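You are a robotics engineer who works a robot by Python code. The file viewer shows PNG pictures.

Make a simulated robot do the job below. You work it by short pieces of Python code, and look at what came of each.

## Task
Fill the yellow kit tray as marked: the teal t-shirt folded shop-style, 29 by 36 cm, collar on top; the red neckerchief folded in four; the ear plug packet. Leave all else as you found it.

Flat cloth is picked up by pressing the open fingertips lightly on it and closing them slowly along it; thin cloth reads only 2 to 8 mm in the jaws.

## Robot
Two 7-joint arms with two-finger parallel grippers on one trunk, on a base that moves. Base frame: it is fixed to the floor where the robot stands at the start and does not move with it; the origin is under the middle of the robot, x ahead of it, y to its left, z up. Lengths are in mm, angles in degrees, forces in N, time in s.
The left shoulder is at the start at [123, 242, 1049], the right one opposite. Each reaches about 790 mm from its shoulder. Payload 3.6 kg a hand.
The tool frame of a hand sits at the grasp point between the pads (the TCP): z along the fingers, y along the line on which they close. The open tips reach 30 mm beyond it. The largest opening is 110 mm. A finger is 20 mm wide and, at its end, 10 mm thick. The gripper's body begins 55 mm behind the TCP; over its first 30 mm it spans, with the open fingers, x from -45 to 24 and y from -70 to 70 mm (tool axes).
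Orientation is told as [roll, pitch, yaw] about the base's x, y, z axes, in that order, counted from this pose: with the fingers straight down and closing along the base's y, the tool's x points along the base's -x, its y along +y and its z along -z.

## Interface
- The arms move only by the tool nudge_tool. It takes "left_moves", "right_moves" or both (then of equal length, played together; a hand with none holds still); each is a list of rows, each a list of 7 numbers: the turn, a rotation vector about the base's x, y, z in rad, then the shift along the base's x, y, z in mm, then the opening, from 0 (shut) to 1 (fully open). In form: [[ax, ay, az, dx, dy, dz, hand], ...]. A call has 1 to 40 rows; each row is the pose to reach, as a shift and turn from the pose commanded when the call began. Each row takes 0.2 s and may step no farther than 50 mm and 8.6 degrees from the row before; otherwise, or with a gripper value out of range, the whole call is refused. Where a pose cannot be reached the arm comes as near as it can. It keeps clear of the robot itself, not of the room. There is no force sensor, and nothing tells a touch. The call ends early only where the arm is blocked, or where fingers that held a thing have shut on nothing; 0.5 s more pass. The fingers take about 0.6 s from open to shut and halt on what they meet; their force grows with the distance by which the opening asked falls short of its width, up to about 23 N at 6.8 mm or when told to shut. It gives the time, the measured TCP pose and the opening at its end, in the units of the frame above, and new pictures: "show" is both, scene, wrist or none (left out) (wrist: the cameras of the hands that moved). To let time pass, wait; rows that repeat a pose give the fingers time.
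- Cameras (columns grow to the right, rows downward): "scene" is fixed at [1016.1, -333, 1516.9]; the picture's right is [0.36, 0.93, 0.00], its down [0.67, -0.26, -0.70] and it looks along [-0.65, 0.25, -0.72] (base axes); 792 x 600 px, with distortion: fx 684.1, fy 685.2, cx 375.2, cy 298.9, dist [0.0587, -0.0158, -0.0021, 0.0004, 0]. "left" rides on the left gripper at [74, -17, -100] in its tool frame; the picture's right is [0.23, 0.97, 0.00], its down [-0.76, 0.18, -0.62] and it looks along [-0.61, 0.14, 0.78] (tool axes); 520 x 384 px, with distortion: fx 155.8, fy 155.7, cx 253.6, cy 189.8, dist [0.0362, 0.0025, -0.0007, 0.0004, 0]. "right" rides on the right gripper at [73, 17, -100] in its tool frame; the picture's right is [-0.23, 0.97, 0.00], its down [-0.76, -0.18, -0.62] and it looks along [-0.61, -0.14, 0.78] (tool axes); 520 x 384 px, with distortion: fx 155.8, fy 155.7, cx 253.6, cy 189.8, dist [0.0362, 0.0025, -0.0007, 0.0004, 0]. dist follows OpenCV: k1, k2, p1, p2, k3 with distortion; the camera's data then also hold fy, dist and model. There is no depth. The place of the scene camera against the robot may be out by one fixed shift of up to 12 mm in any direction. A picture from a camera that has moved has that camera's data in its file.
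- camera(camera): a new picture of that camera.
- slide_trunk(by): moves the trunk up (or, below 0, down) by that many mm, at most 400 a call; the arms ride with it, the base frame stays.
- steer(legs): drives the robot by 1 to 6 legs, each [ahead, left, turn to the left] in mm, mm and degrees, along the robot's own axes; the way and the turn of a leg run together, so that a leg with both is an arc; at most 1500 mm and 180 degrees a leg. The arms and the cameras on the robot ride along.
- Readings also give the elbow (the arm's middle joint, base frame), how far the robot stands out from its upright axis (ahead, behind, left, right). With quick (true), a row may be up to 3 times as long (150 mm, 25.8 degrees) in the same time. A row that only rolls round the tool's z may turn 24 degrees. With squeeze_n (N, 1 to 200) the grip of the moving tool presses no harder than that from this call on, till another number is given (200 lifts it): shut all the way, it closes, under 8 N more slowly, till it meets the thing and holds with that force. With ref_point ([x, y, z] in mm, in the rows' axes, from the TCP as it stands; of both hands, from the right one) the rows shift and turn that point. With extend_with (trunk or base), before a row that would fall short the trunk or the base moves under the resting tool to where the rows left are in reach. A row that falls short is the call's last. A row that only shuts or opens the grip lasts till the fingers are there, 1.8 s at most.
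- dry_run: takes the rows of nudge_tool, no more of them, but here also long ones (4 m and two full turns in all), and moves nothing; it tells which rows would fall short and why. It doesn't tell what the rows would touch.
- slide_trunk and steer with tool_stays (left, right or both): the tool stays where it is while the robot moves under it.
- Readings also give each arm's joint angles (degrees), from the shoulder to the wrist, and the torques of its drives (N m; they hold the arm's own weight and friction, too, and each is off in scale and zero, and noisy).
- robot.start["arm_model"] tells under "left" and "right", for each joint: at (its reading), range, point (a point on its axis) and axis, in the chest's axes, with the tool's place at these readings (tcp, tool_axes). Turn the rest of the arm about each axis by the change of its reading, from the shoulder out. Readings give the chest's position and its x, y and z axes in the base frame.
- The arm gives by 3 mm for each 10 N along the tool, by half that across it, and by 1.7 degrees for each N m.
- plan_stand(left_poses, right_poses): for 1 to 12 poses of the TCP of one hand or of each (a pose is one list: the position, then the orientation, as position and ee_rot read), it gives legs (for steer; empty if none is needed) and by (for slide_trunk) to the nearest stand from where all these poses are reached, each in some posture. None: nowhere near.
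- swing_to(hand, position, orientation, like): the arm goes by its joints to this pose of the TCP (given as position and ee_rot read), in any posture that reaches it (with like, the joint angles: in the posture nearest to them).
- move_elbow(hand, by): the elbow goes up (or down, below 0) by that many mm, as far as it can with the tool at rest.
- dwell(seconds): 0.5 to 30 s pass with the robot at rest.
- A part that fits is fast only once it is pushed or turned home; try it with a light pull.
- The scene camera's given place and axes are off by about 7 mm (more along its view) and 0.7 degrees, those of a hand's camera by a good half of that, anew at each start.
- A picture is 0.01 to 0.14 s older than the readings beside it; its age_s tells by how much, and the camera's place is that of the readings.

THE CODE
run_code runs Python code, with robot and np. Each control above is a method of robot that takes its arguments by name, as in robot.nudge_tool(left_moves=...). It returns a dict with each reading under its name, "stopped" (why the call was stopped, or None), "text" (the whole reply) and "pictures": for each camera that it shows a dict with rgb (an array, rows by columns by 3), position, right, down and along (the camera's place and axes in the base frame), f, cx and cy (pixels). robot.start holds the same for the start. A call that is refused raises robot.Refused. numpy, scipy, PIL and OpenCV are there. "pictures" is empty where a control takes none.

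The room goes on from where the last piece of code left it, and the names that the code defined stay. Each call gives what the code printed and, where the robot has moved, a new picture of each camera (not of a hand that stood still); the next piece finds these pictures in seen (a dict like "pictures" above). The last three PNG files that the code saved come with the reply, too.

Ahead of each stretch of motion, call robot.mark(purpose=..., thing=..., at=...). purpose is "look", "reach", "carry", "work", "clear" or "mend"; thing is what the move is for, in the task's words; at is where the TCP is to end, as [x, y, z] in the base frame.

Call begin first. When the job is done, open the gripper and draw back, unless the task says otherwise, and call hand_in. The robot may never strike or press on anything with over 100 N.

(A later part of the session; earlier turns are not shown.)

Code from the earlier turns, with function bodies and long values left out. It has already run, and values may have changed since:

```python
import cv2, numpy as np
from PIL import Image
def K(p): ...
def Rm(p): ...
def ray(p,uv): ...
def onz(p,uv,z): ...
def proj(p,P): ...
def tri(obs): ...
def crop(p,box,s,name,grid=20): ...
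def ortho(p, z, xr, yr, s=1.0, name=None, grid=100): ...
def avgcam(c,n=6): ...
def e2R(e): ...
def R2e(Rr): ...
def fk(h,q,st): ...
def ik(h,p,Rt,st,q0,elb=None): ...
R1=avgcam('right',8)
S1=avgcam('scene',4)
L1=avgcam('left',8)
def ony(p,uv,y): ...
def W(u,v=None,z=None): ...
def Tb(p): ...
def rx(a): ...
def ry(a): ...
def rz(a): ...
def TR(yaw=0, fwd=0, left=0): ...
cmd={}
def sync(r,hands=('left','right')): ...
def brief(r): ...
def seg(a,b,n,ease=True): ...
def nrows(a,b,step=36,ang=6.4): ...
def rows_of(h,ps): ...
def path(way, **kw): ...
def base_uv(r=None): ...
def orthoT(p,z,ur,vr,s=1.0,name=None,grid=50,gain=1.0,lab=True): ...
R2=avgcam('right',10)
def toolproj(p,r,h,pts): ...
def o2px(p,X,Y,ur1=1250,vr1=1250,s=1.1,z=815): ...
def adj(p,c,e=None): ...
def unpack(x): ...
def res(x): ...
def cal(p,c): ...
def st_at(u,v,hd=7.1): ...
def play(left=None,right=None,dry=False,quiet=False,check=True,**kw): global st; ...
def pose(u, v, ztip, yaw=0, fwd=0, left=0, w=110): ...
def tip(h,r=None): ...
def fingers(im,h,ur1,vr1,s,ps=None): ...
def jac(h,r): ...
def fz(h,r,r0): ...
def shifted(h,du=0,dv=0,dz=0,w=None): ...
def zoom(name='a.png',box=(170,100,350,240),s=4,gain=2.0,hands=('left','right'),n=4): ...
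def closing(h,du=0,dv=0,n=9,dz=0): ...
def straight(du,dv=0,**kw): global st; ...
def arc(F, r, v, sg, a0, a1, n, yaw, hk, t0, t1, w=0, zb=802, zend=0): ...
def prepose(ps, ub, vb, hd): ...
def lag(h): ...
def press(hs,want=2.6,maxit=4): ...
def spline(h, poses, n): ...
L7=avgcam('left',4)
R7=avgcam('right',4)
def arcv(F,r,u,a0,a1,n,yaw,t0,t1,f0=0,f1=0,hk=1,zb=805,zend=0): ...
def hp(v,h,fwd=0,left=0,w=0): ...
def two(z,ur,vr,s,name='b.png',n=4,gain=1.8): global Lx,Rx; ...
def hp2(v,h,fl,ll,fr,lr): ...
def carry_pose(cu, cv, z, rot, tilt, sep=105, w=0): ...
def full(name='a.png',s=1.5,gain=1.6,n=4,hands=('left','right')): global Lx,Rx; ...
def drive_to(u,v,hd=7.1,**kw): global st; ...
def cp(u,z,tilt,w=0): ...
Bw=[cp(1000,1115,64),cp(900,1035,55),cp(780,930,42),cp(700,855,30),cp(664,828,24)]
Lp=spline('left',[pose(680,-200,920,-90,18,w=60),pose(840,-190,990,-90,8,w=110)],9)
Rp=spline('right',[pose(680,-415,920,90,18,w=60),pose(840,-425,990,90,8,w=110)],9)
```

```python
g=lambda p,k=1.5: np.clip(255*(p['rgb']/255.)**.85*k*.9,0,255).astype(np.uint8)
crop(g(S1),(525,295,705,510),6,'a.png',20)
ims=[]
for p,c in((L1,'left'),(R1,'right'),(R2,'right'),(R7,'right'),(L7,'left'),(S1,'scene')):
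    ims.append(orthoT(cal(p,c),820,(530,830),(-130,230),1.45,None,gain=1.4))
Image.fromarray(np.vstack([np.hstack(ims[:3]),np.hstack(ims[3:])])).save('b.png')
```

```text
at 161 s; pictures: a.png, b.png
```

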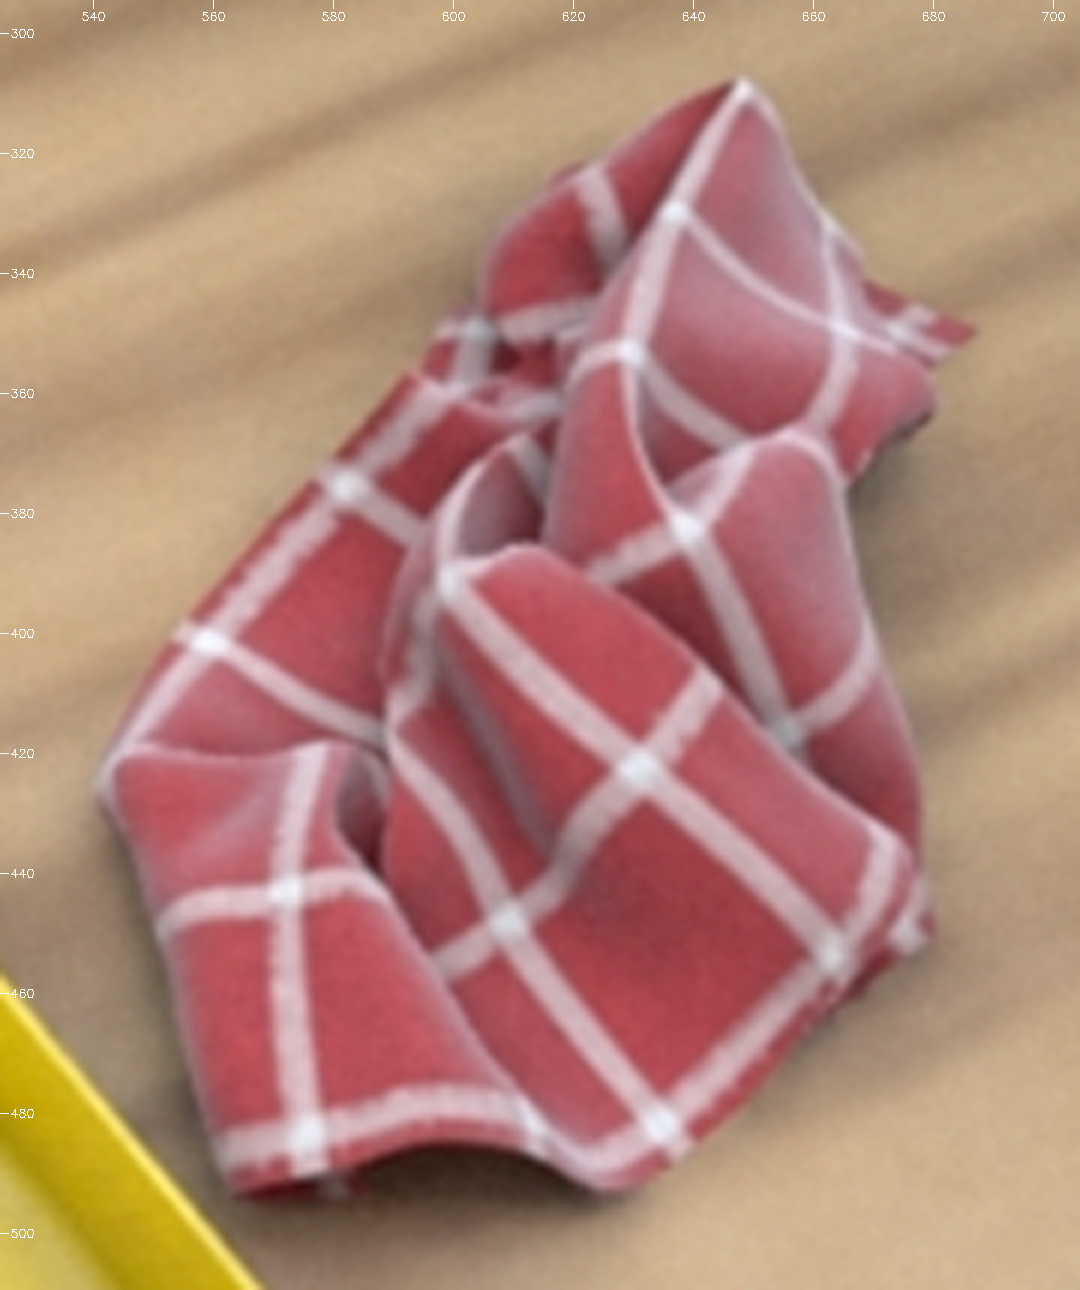

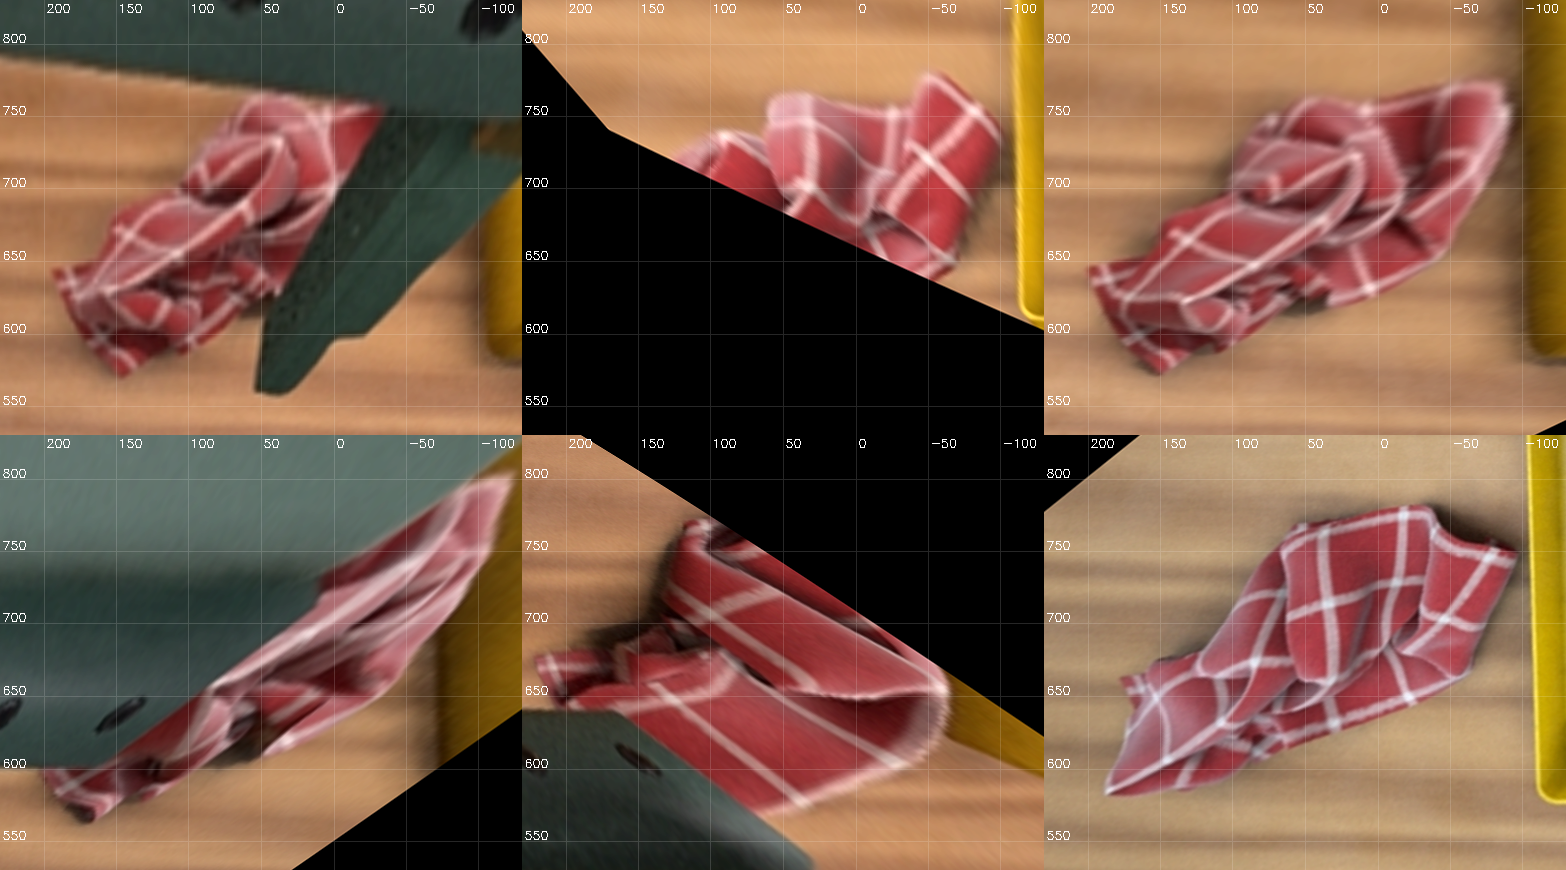

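```python
B=(120,130,7.1)
robot.mark(purpose="reach",thing="red neckerchief: its free corner",at=pose(645,180,805,-90)[0].tolist())
pp=path([{'left':prepose(pose(660,230,940,-90,0,w=110),*B),'right':prepose(pose(680,-60,950,90,0,w=110),*B)}])
play(**pp,quiet=True)
drive_to(*B)
two(820,(520,840),(-130,250),2.05,n=8,gain=1.5)
full(s=2.6,n=8)
```

```text
t=165.5 stop=None base=[105.8, 137.9, 7.1] chest=[209.5, 150.5, 1056.3]
 left uvz=[661.4 224.1 970.1] rot=[-0.2, -0.2, -83.0] w=109.9 q=[ 120   27  -89   94  143 -119   18] elbow=[ 528.  478. 1121.] tq=[15.57, -0.05, 6.6, -1.8, 0.01, 0.13, -0.08]
 right uvz=[679.  -66.6 980. ] rot=[0.0, 0.1, 96.8] w=109.6 q=[ 112   37  -75   94  147 -137   20] elbow=[ 509. -284. 1082.] tq=[15.7, -0.55, 8.05, -0.23, -0.29, -0.21, 0.18]
base uv (array([122. , 123.8]), 7.1)
at 165 s; pictures: scene, right, left, b.png, a.png
```

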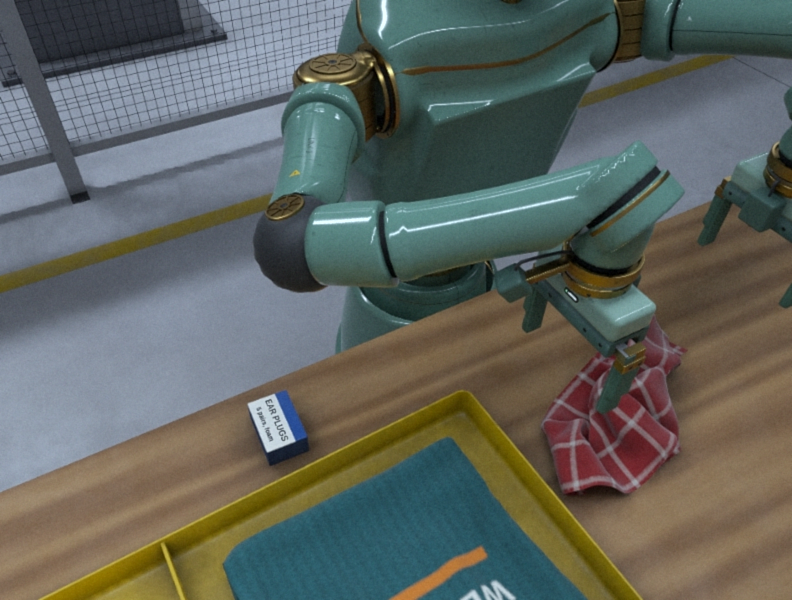

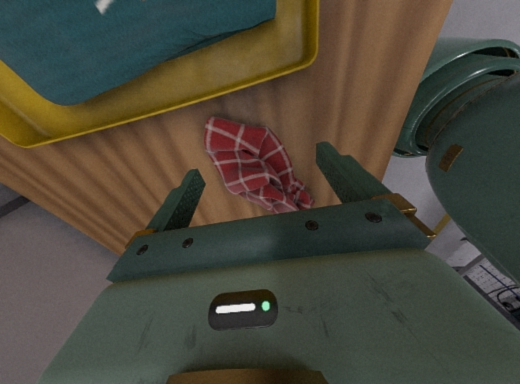

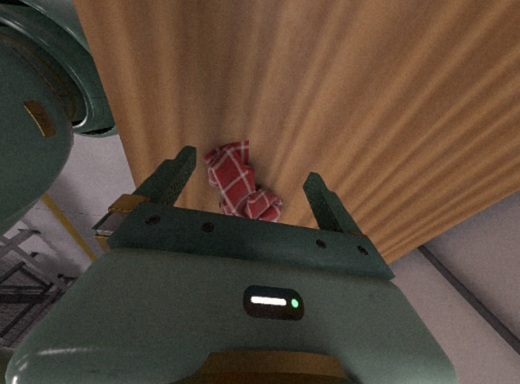

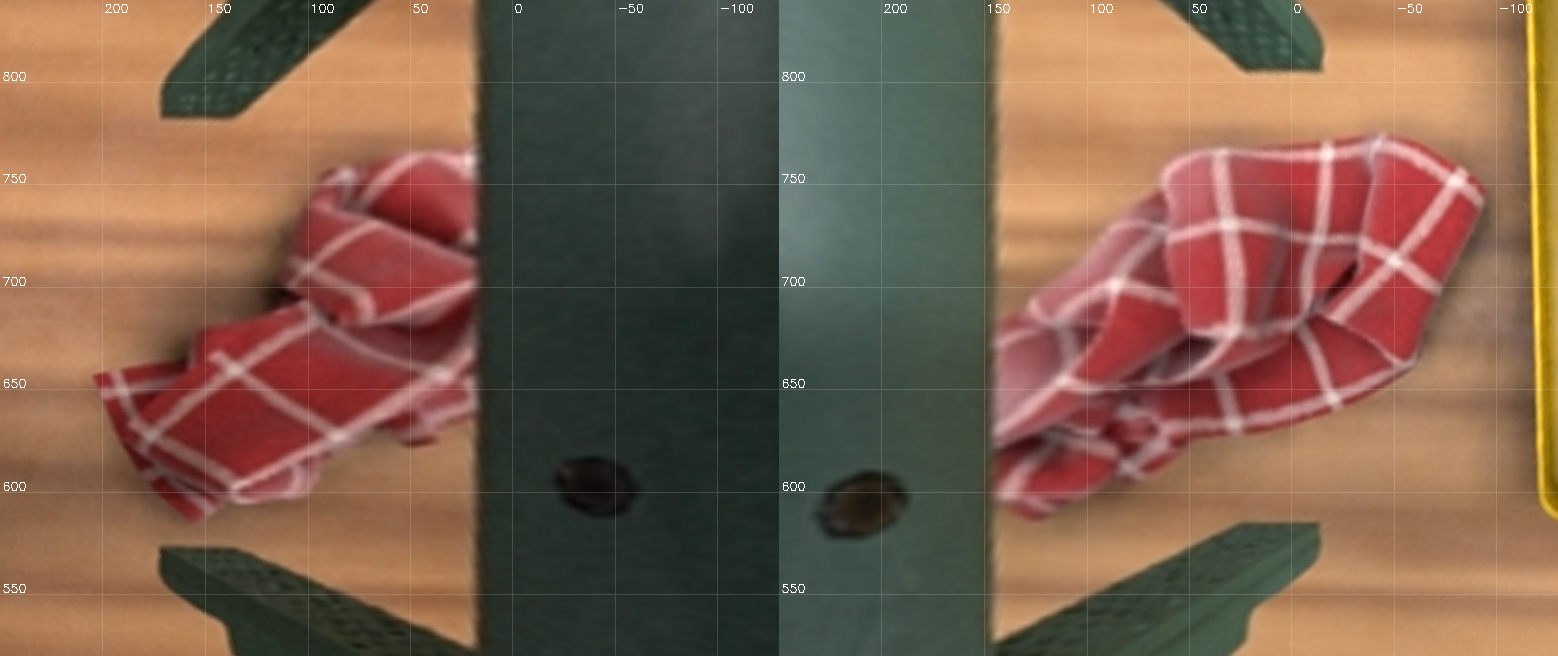

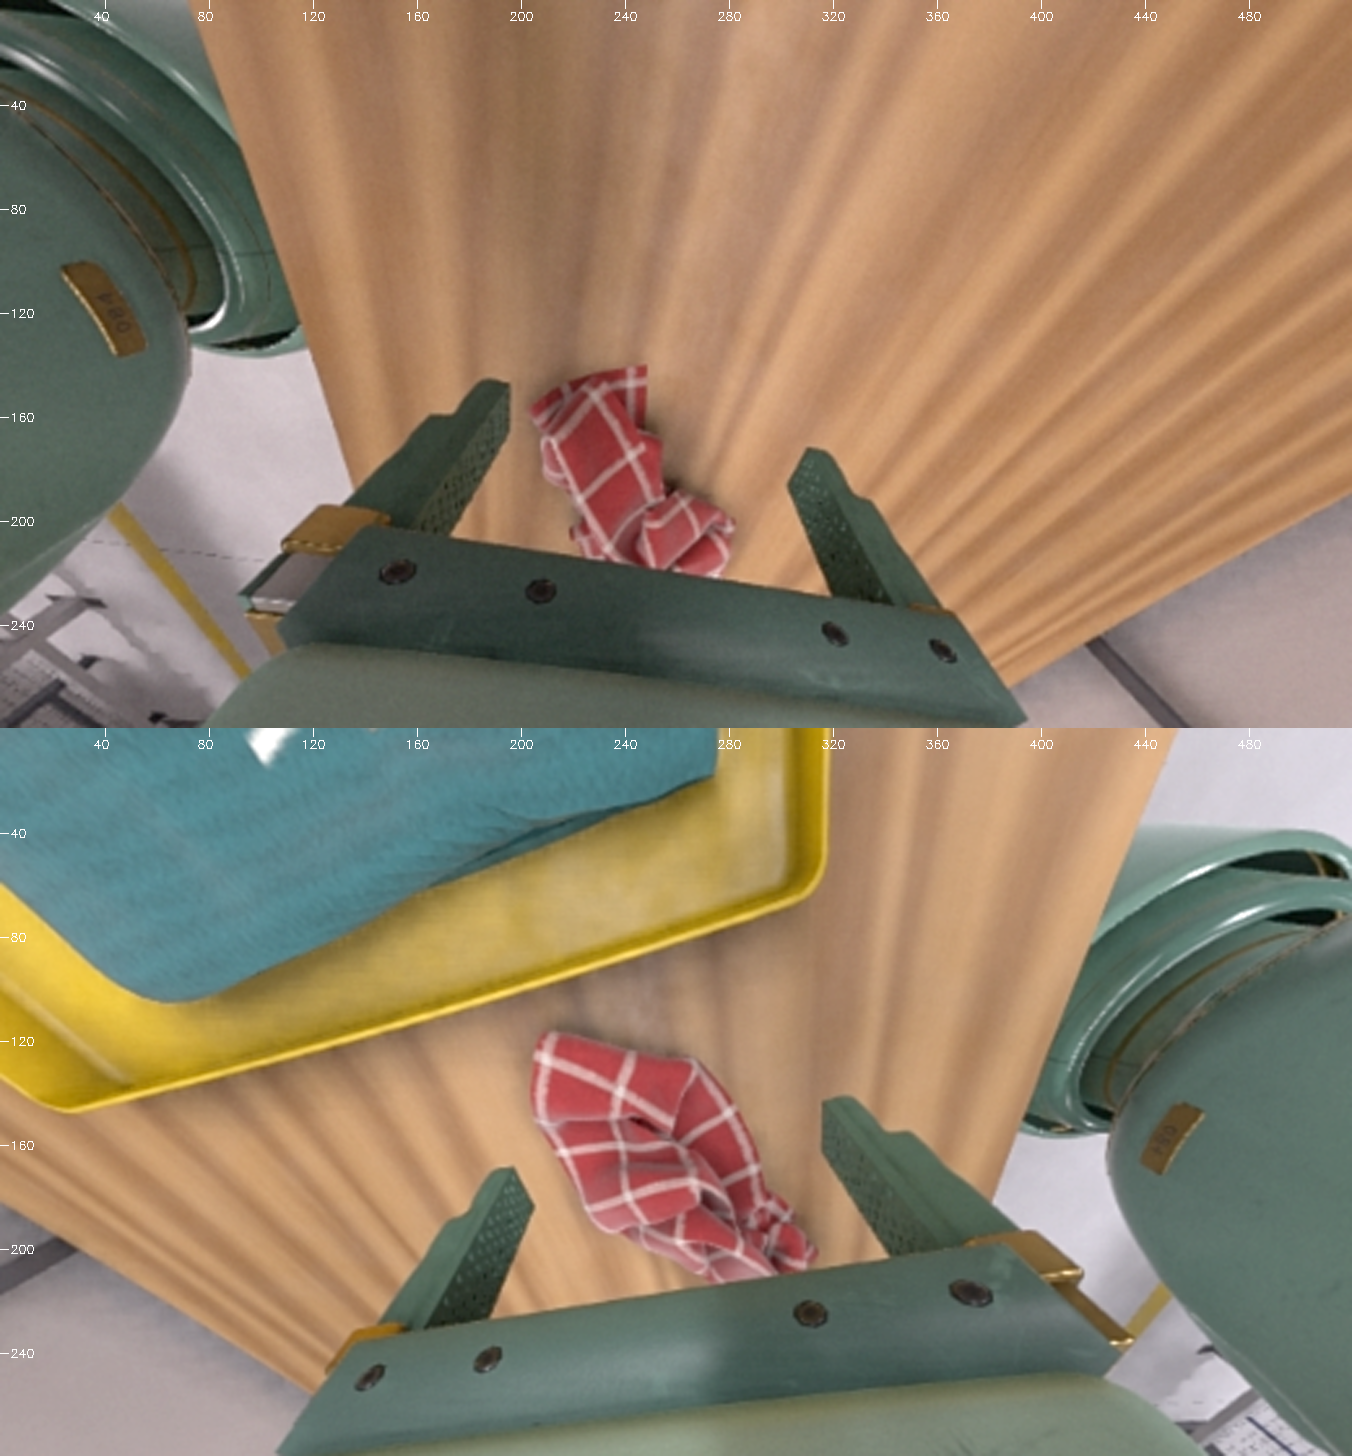

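```python
Lx=cal(avgcam('left',16),'left'); Rx=cal(avgcam('right',16),'right'); Sx=cal(avgcam('scene',6),'scene')
a=crop(g(Lx,1.4),(195,128,295,225),9,'a.png',10); b=crop(g(Rx,1.4),(195,108,320,220),8,'a.png',10)
H=max(a.shape[0],b.shape[0]); pad=lambda x:np.pad(x,((0,H-x.shape[0]),(0,0),(0,0)))
Image.fromarray(np.hstack([pad(a),pad(b)])).save('a.png')
def T3(*o):
    X,e=tri(o); print(Tb(X),np.abs(e).max()); return Tb(X)
T3((Lx,(248,140)),(Sx,(687,349.5)))
print(Tb(onz(Lx,(248,140),801)))
```

```text
[655.7 196.1 800.4] 1.5
[657.7 197.2 801. ]
at 165 s; pictures: a.png
```

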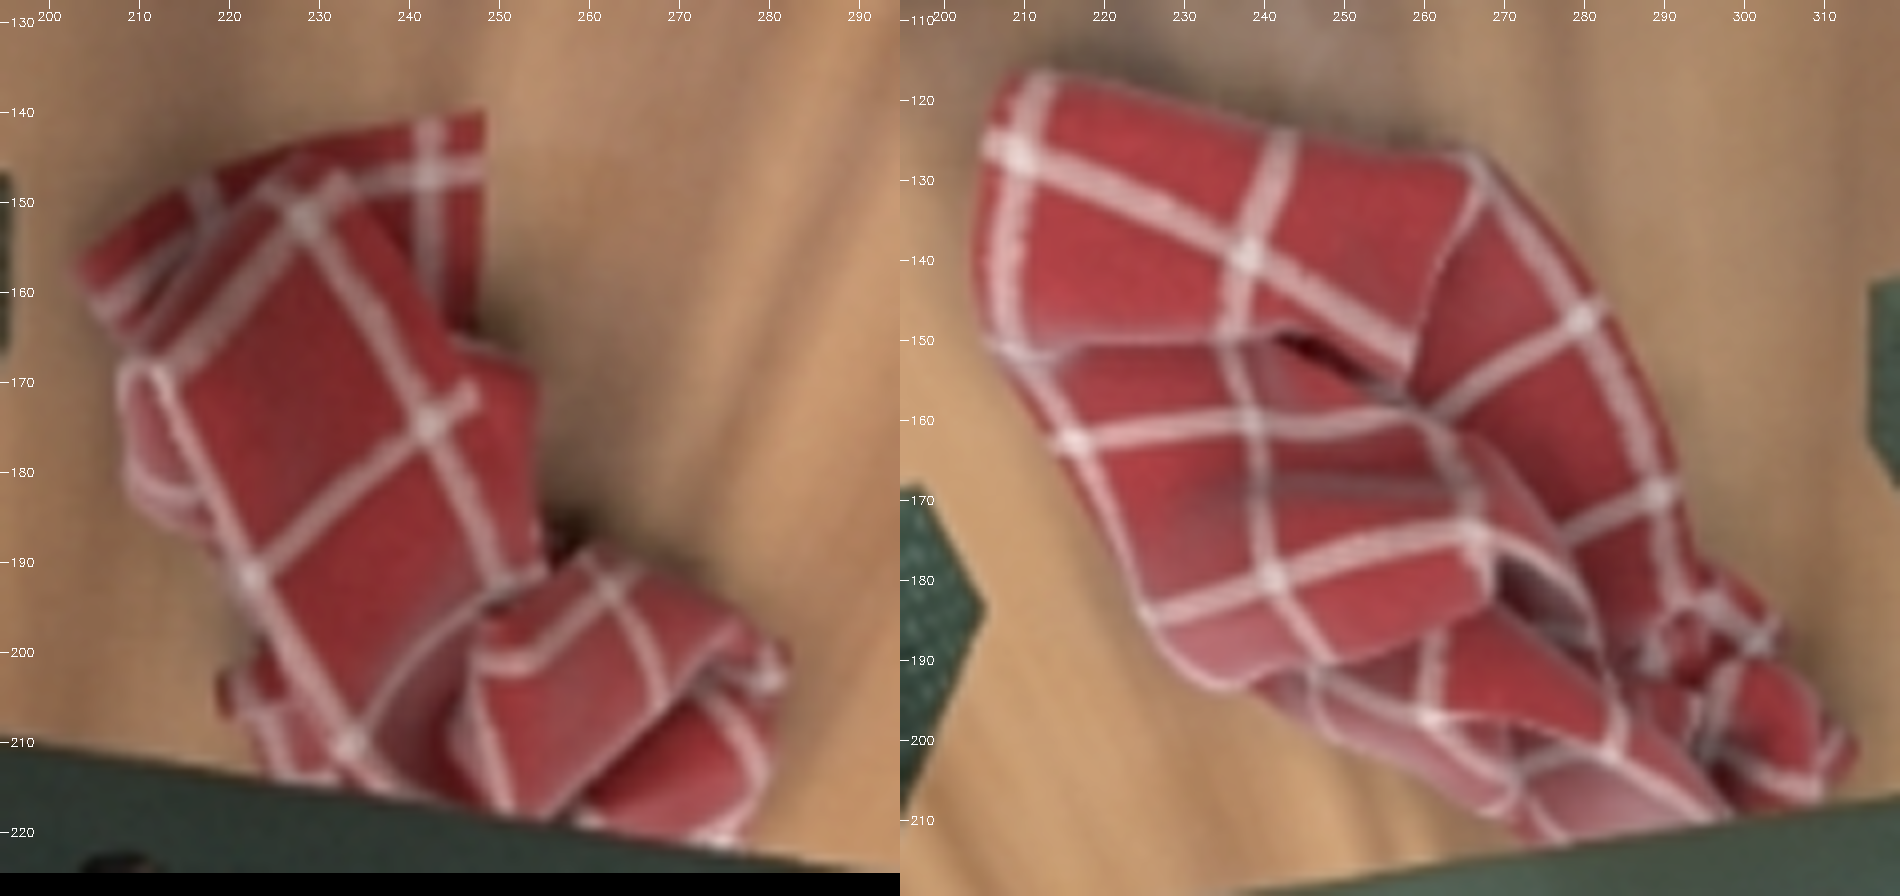

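```python
c1=T3((Lx,(242.2,174.5)),(Sx,(665,349)))
c2=T3((Lx,(222.7,191.5)),(Sx,(637,330)))
c3=T3((Lx,(212.5,169)),(Sx,(648.3,309)))
c4=T3((Lx,(233.3,210)),(Sx,(629.5,353)))
c0=T3((Lx,(228,152)),(Sx,(662.5,331)))
print([np.linalg.norm(a-b).round(1) for a,b in((c1,c2),(c2,c3),(c2,c4),(c0,c1),(c0,c3))])
for z in(805,815,825,835): 
    p=Tb(onz(Lx,(228,152),z)); print(z,p,np.linalg.norm(p-c1).round(1),np.linalg.norm(p-c3).round(1),Tb(onz(Lx,(228,144),z)))
L1c=cal(L1,'left'); R2c=cal(R2,'right'); L7c=cal(L7,'left'); R7c=cal(R7,'right')
ims=[]
for p in(L1c,R2c,L7c,R7c):
    x,y=proj(p,W(630,165,820))[0].round().astype(int); r_=26
    ims.append(crop(g(p,1.6),(x-r_,y-r_,x+r_,y+r_),10,'a.png',10)); print(x,y)
Image.fromarray(np.vstack([np.hstack(ims[:2]),np.hstack(ims[2:])])).save('a.png')
```

```text
[656.7 143.1 832.2] 1.7
[627.8 114.5 855.4] 1.5
[606.1 155.6 852.7] 1.8
[653.5  76.3 859.5] 1.3
[625.4 174.6 819. ] 1.3
[np.float64(46.8), np.float64(46.6), np.float64(46.2), np.float64(46.3), np.float64(43.2)]
805 [626.4 168.5 805. ] 48.0 53.4 [624.5 183.6 805. ]
815 [627.  173.4 815. ] 45.8 46.7 [625.3 187.9 815. ]
825 [627.7 178.4 825. ] 46.2 41.9 [626.  192.3 825. ]
835 [628.4 183.3 835. ] 49.2 39.7 [626.8 196.7 835. ]
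242 177
168 82
363 241
149 246
at 165 s; pictures: a.png
```

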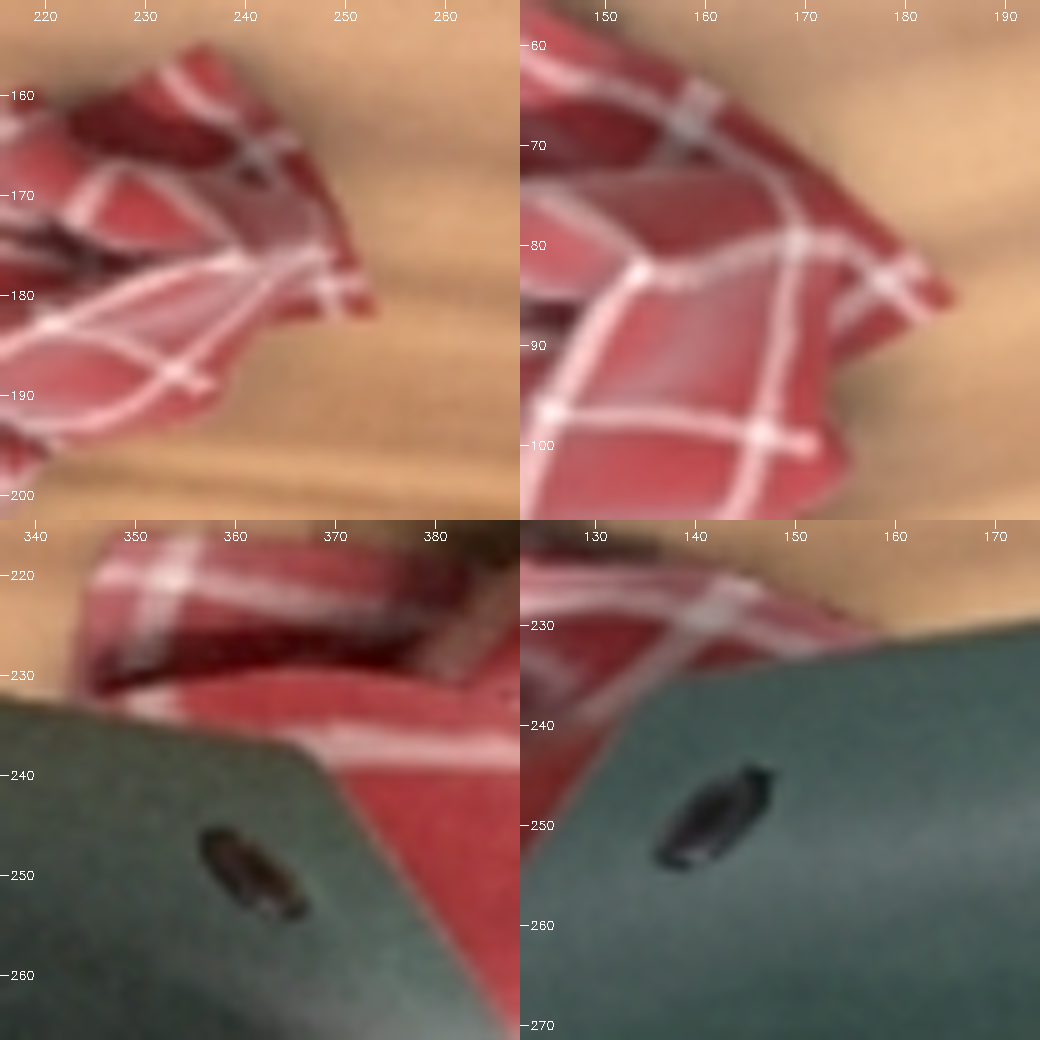

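```python
robot.mark(purpose="reach",thing="red neckerchief: the upper corner",at=pose(627,168,811,90)[0].tolist())
Lp=spline('left',[pose(660,370,930,-90,0,w=40)],9); Rp=spline('right',[pose(650,70,930,90,0,w=90),pose(627,168,880,90,0,w=76)],9)
r=play(left=Lp,right=Rp,quiet=True)
r=play(**path([{'right':pose(627,168,812,90,0,w=76),'n':4}]))
Lx=cal(avgcam('left',6),'left'); Rx=cal(avgcam('right',6),'right')
a=crop(g(Lx,1.4),(180,130,330,260),5,'a.png',10); b=crop(g(Rx,1.5),(180,90,330,220),5,'a.png',10)
Image.fromarray(np.hstack([a,b])).save('a.png')
```

```text
t=168.8 stop=None base=[105.8, 137.9, 7.1] chest=[209.7, 150.4, 1056.0]
 left uvz=[659.4 369.6 960.2] rot=[0.2, 0.2, -83.0] w=40.0 q=[ 118   49  -88  102  143 -124    7] elbow=[ 467.  581. 1098.] tq=[13.89, -1.46, 6.72, -1.46, -0.03, 0.16, -0.09]
 right uvz=[626.7 167.4 841.4] rot=[-0.2, 0.0, 97.2] w=75.6 q=[  97    4  -82   87  120 -120   32] elbow=[ 554. -111. 1002.] tq=[16.03, -0.6, 8.58, 0.94, -0.23, -0.28, 0.12]
at 169 s; pictures: scene, right, left, a.png
```

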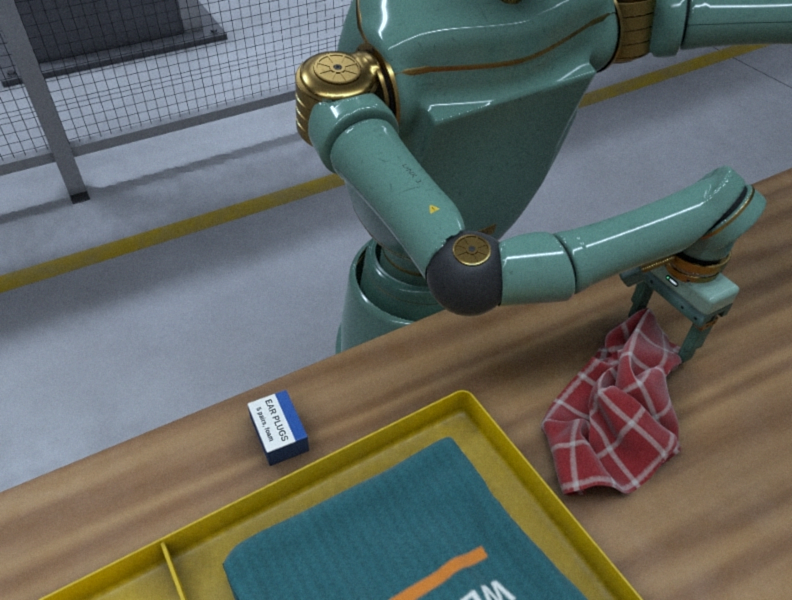

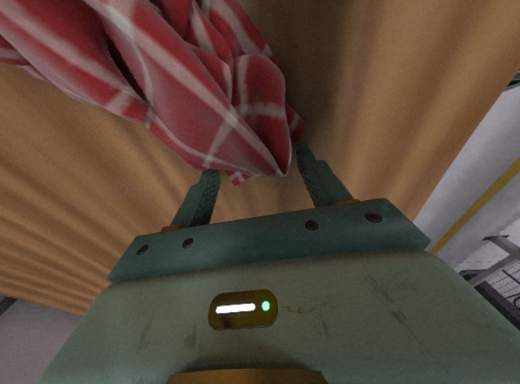

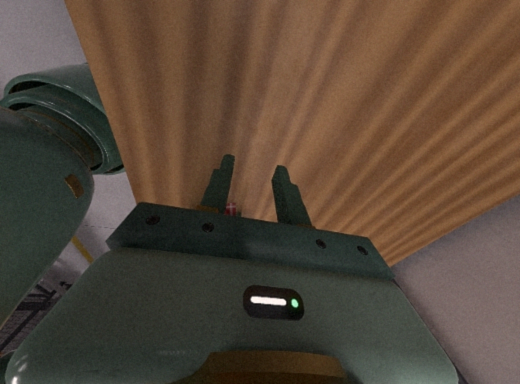

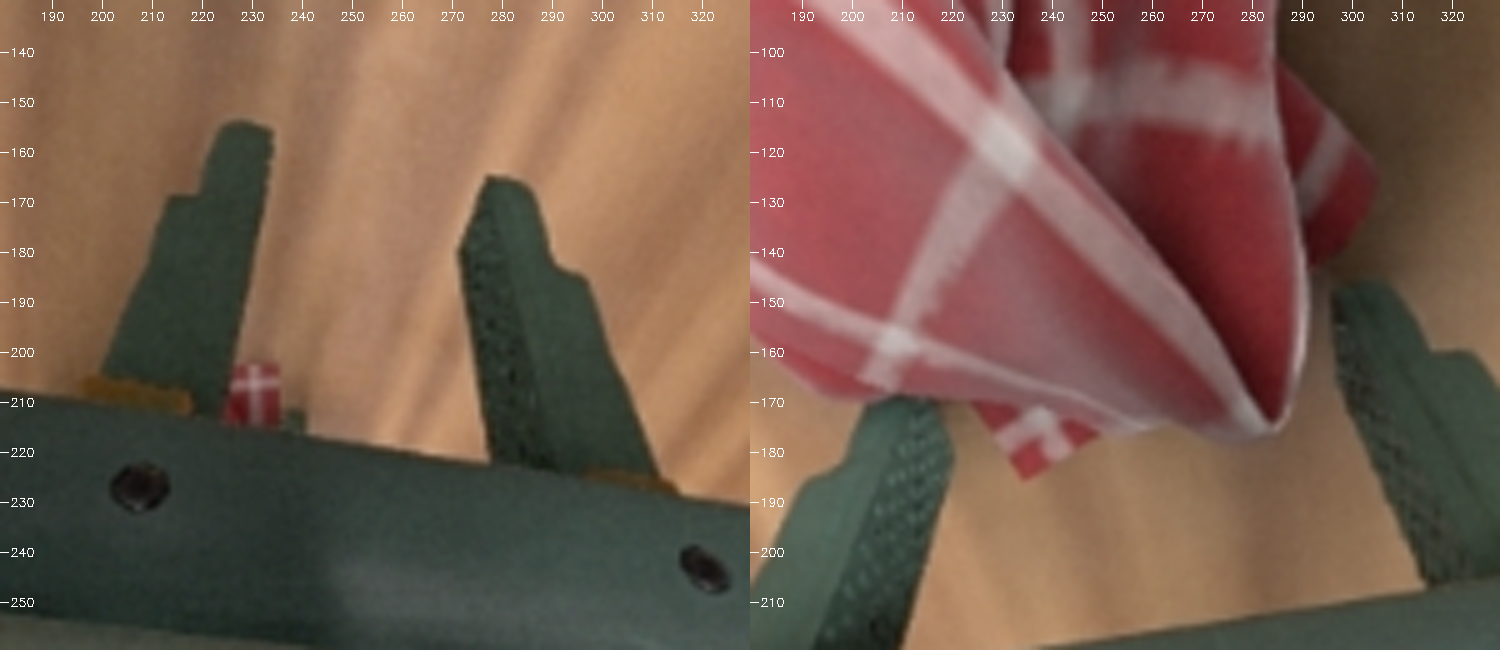

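```python
r=play(right=seg(cmd['right'],pose(627,171,812,90,0,w=0),9,False)+[pose(627,171,812,90,0,w=0)],check=False)
if r['right_width']>0.4:
    robot.mark(purpose="work",thing="red neckerchief: draw the upper corner off the flat one",at=pose(615,30,930,90)[0].tolist())
    r=play(right=spline('right',[pose(625,150,870,90,0,w=0),pose(615,30,930,90,0,w=0)],8),left=spline('left',[pose(655,270,900,-90,0,w=40)],8))
Lx=cal(avgcam('left',6),'left'); Rx=cal(avgcam('right',6),'right'); Sx=cal(avgcam('scene',4),'scene')
a=crop(g(Lx,1.4),(180,90,330,220),5,'a.png',10); b=crop(g(Rx,1.5),(180,90,330,220),5,'a.png',10)
Image.fromarray(np.hstack([a,b])).save('a.png')
crop(g(Sx),(500,250,740,520),4,'b.png',20)
```

```text
t=172.6 stop=None base=[105.8, 137.9, 7.1] chest=[209.6, 150.3, 1056.0]
 left uvz=[659.4 369.6 960.1] rot=[0.2, 0.2, -83.0] w=40.0 q=[ 118   49  -88  102  143 -124    7] elbow=[ 467.  581. 1098.] tq=[13.92, -1.1, 6.59, -1.22, 0.07, 0.11, -0.05]
 right uvz=[626.9 170.2 842.4] rot=[0.2, 0.1, 97.2] w=2.7 q=[  97    3  -82   86  121 -120   32] elbow=[ 555. -108. 1003.] tq=[15.24, -1.71, 7.67, 0.94, -0.2, -0.13, 0.16]
t=174.7 stop=None base=[105.8, 137.9, 7.1] chest=[209.6, 150.3, 1056.1]
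 left uvz=[654.2 269.3 930. ] rot=[0.2, 0.2, -83.0] w=40.0 q=[ 116   35  -89  102  137 -116   16] elbow=[ 513.  521. 1093.] tq=[14.82, 0.16, 7.09, -0.78, 0.06, 0.15, -0.1]
 right uvz=[614.9  29.6 960.3] rot=[-0.1, -0.1, 97.1] w=2.4 q=[ 112   28  -78  106  144 -128   35] elbow=[ 531. -241. 1084.] tq=[15.12, -0.43, 7.98, -1.2, -0.23, -0.29, 0.21]
at 175 s; pictures: scene, right, left, a.png, b.png
```

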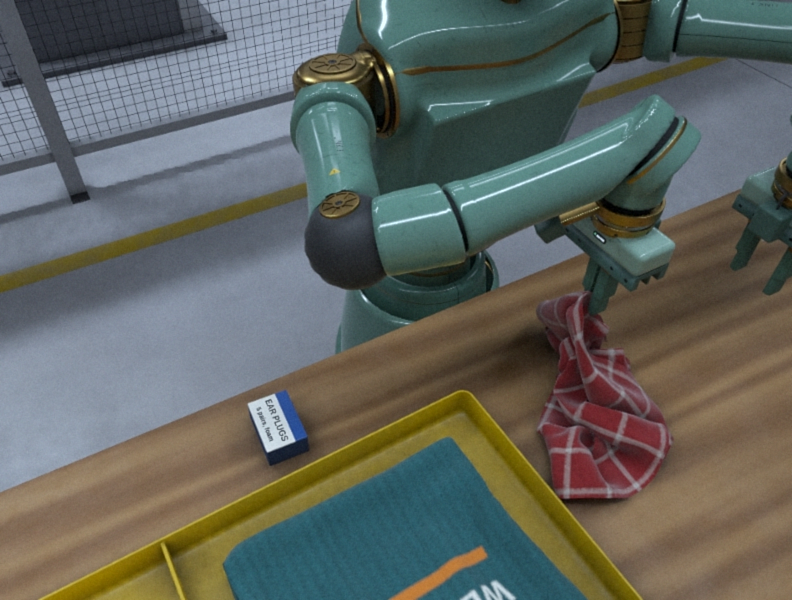

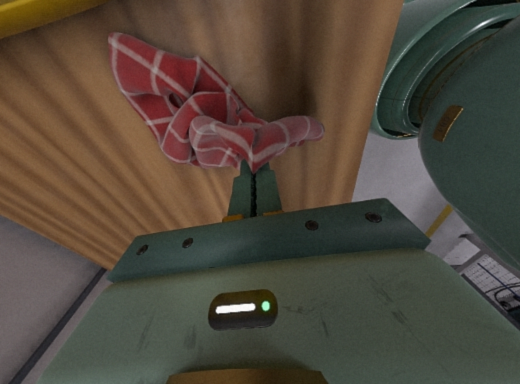

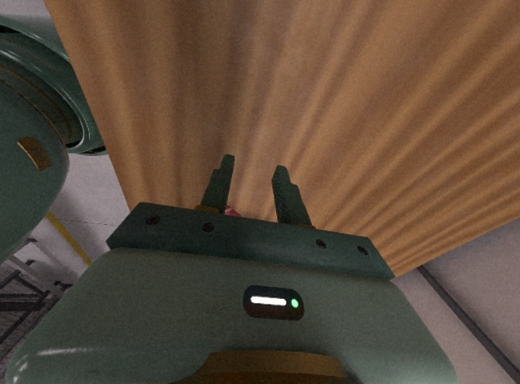

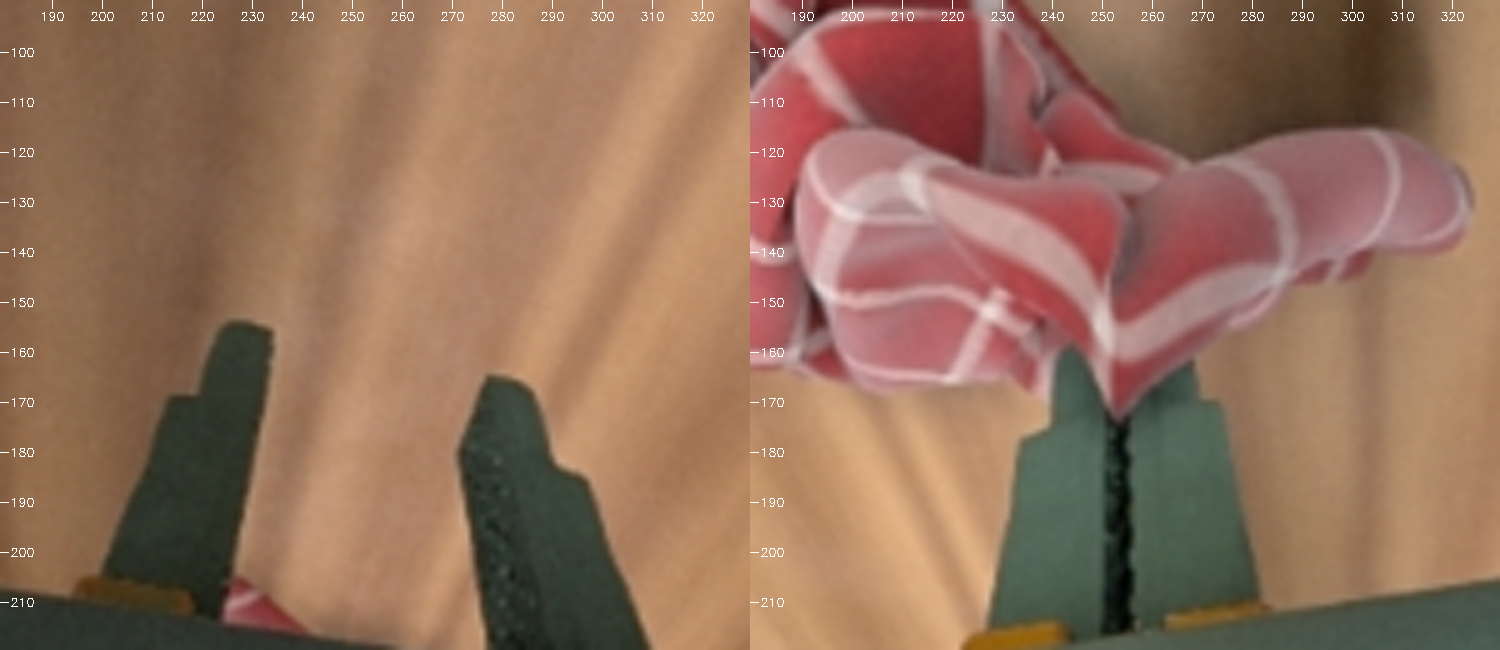

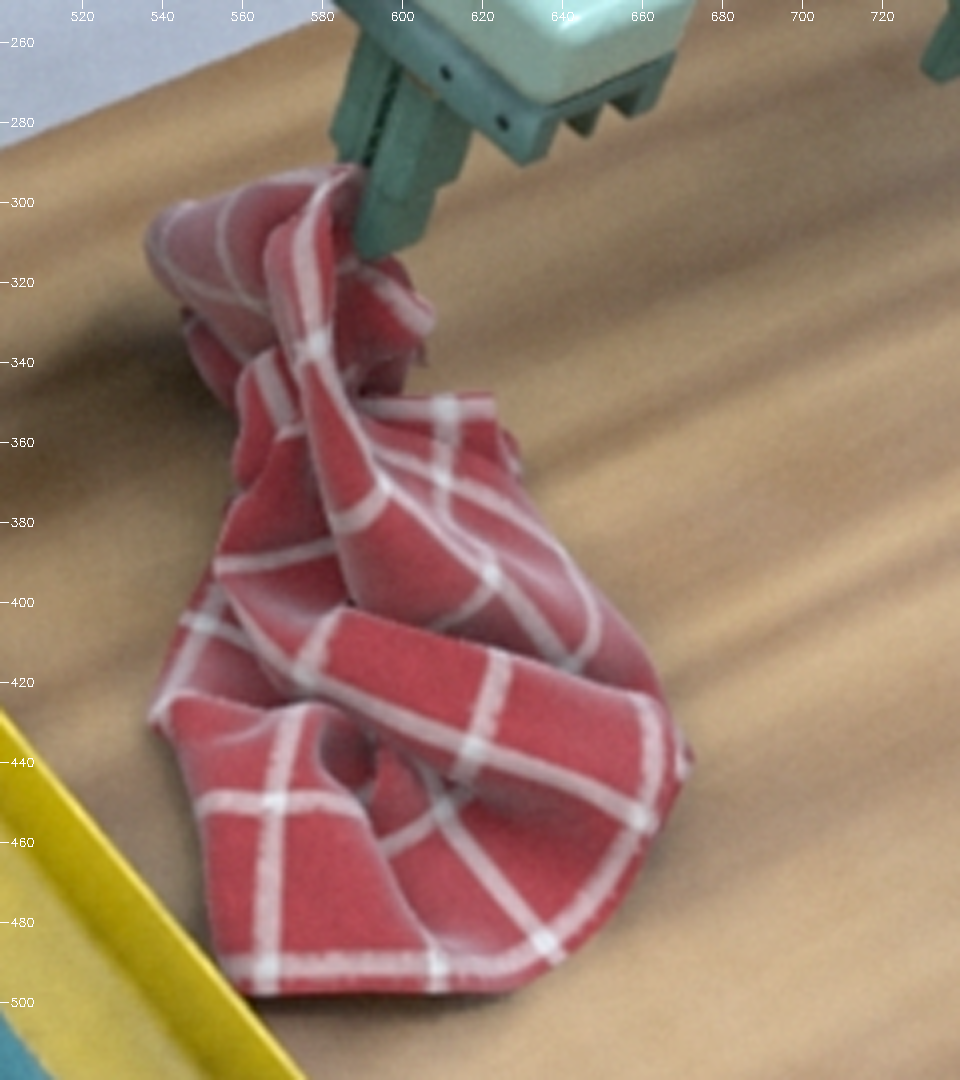

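```python
robot.mark(purpose="work",thing="red neckerchief: lift it by one corner so it hangs out",at=pose(640,50,1330,90,65)[0].tolist())
Rp=spline('right',[pose(630,40,1100,90,28,w=0),pose(650,50,1330,90,68,w=0)],15)
Lp=spline('left',[pose(650,300,1020,-90,10,-45,w=70)],15)
play(left=Lp,right=Rp,dry=True)
r=play(left=Lp,right=Rp)
full(s=2.6,n=8)
```

```text
every row is in reach
t=179.0 stop=None base=[105.8, 137.9, 7.1] chest=[209.3, 150.2, 1056.8]
 left uvz=[ 645.6  320.4 1041.3] rot=[9.9, -44.8, -82.9] w=69.9 q=[102  62 -61 109 143 -87 -11] elbow=[ 416.  628. 1053.] tq=[12.29, 0.12, 6.56, -0.88, 0.33, 0.67, -0.07]
 right uvz=[ 622.4   49.  1341.8] rot=[-67.9, -0.1, 97.2] w=2.4 q=[ 145   18  -60   96  118 -142   31] elbow=[ 474. -190. 1252.] tq=[11.56, 1.31, 5.79, -2.63, -1.04, -0.55, 0.16]
at 182 s; pictures: scene, right, left, a.png
```

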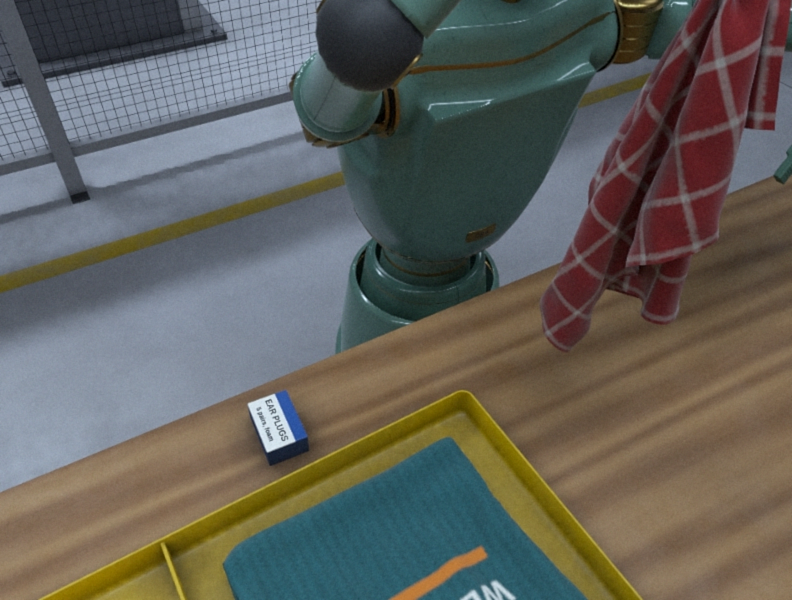

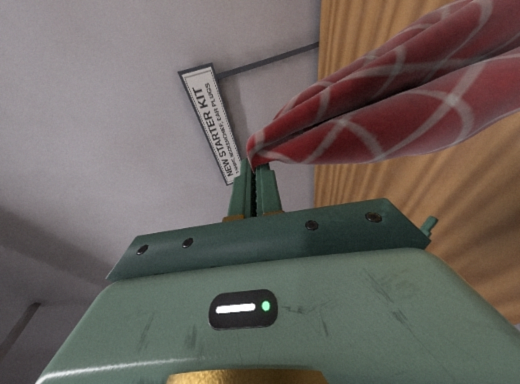

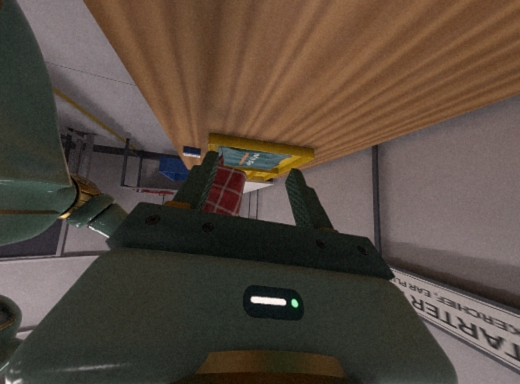

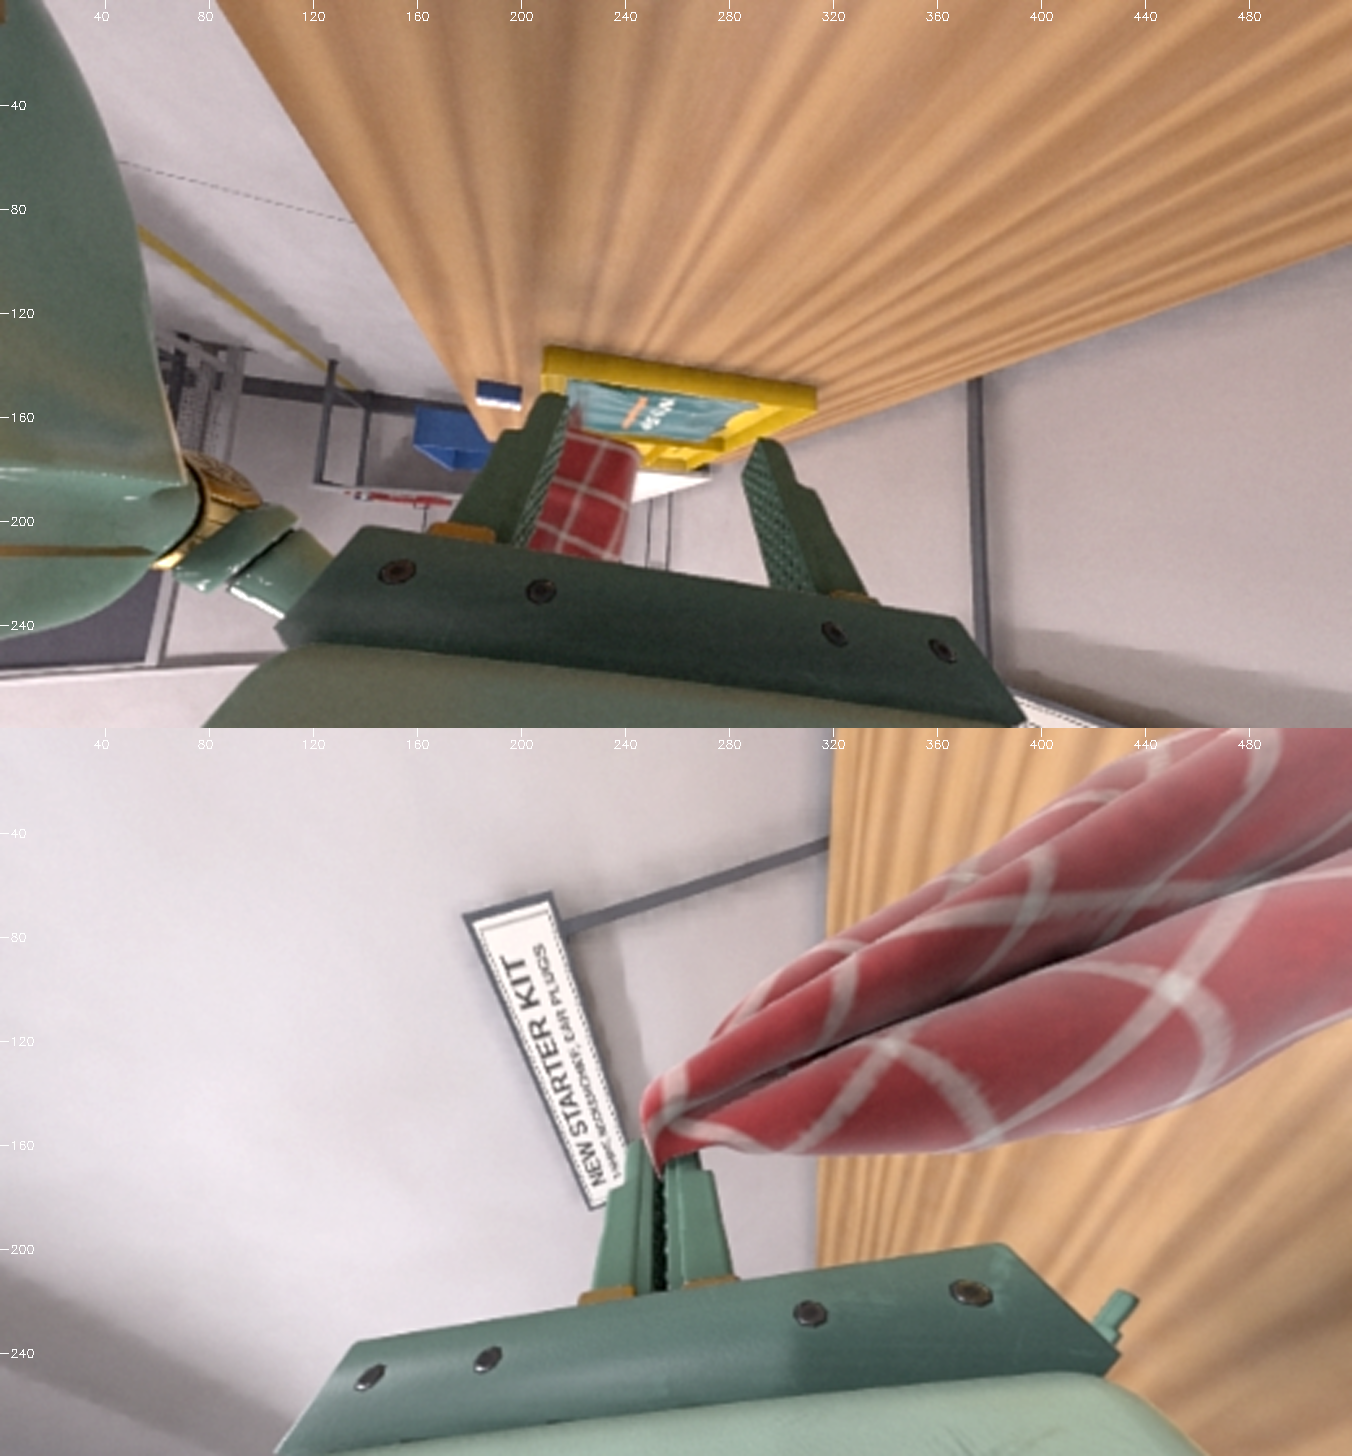

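```python
Sx=cal(avgcam('scene',8),'scene')
crop(g(Sx,1.7),(520,0,792,370),3.6,'a.png',20)
crop(g(Lx,1.7),(185,130,275,220),9,'b.png',10)
```

```text
at 182 s; pictures: a.png, b.png
```

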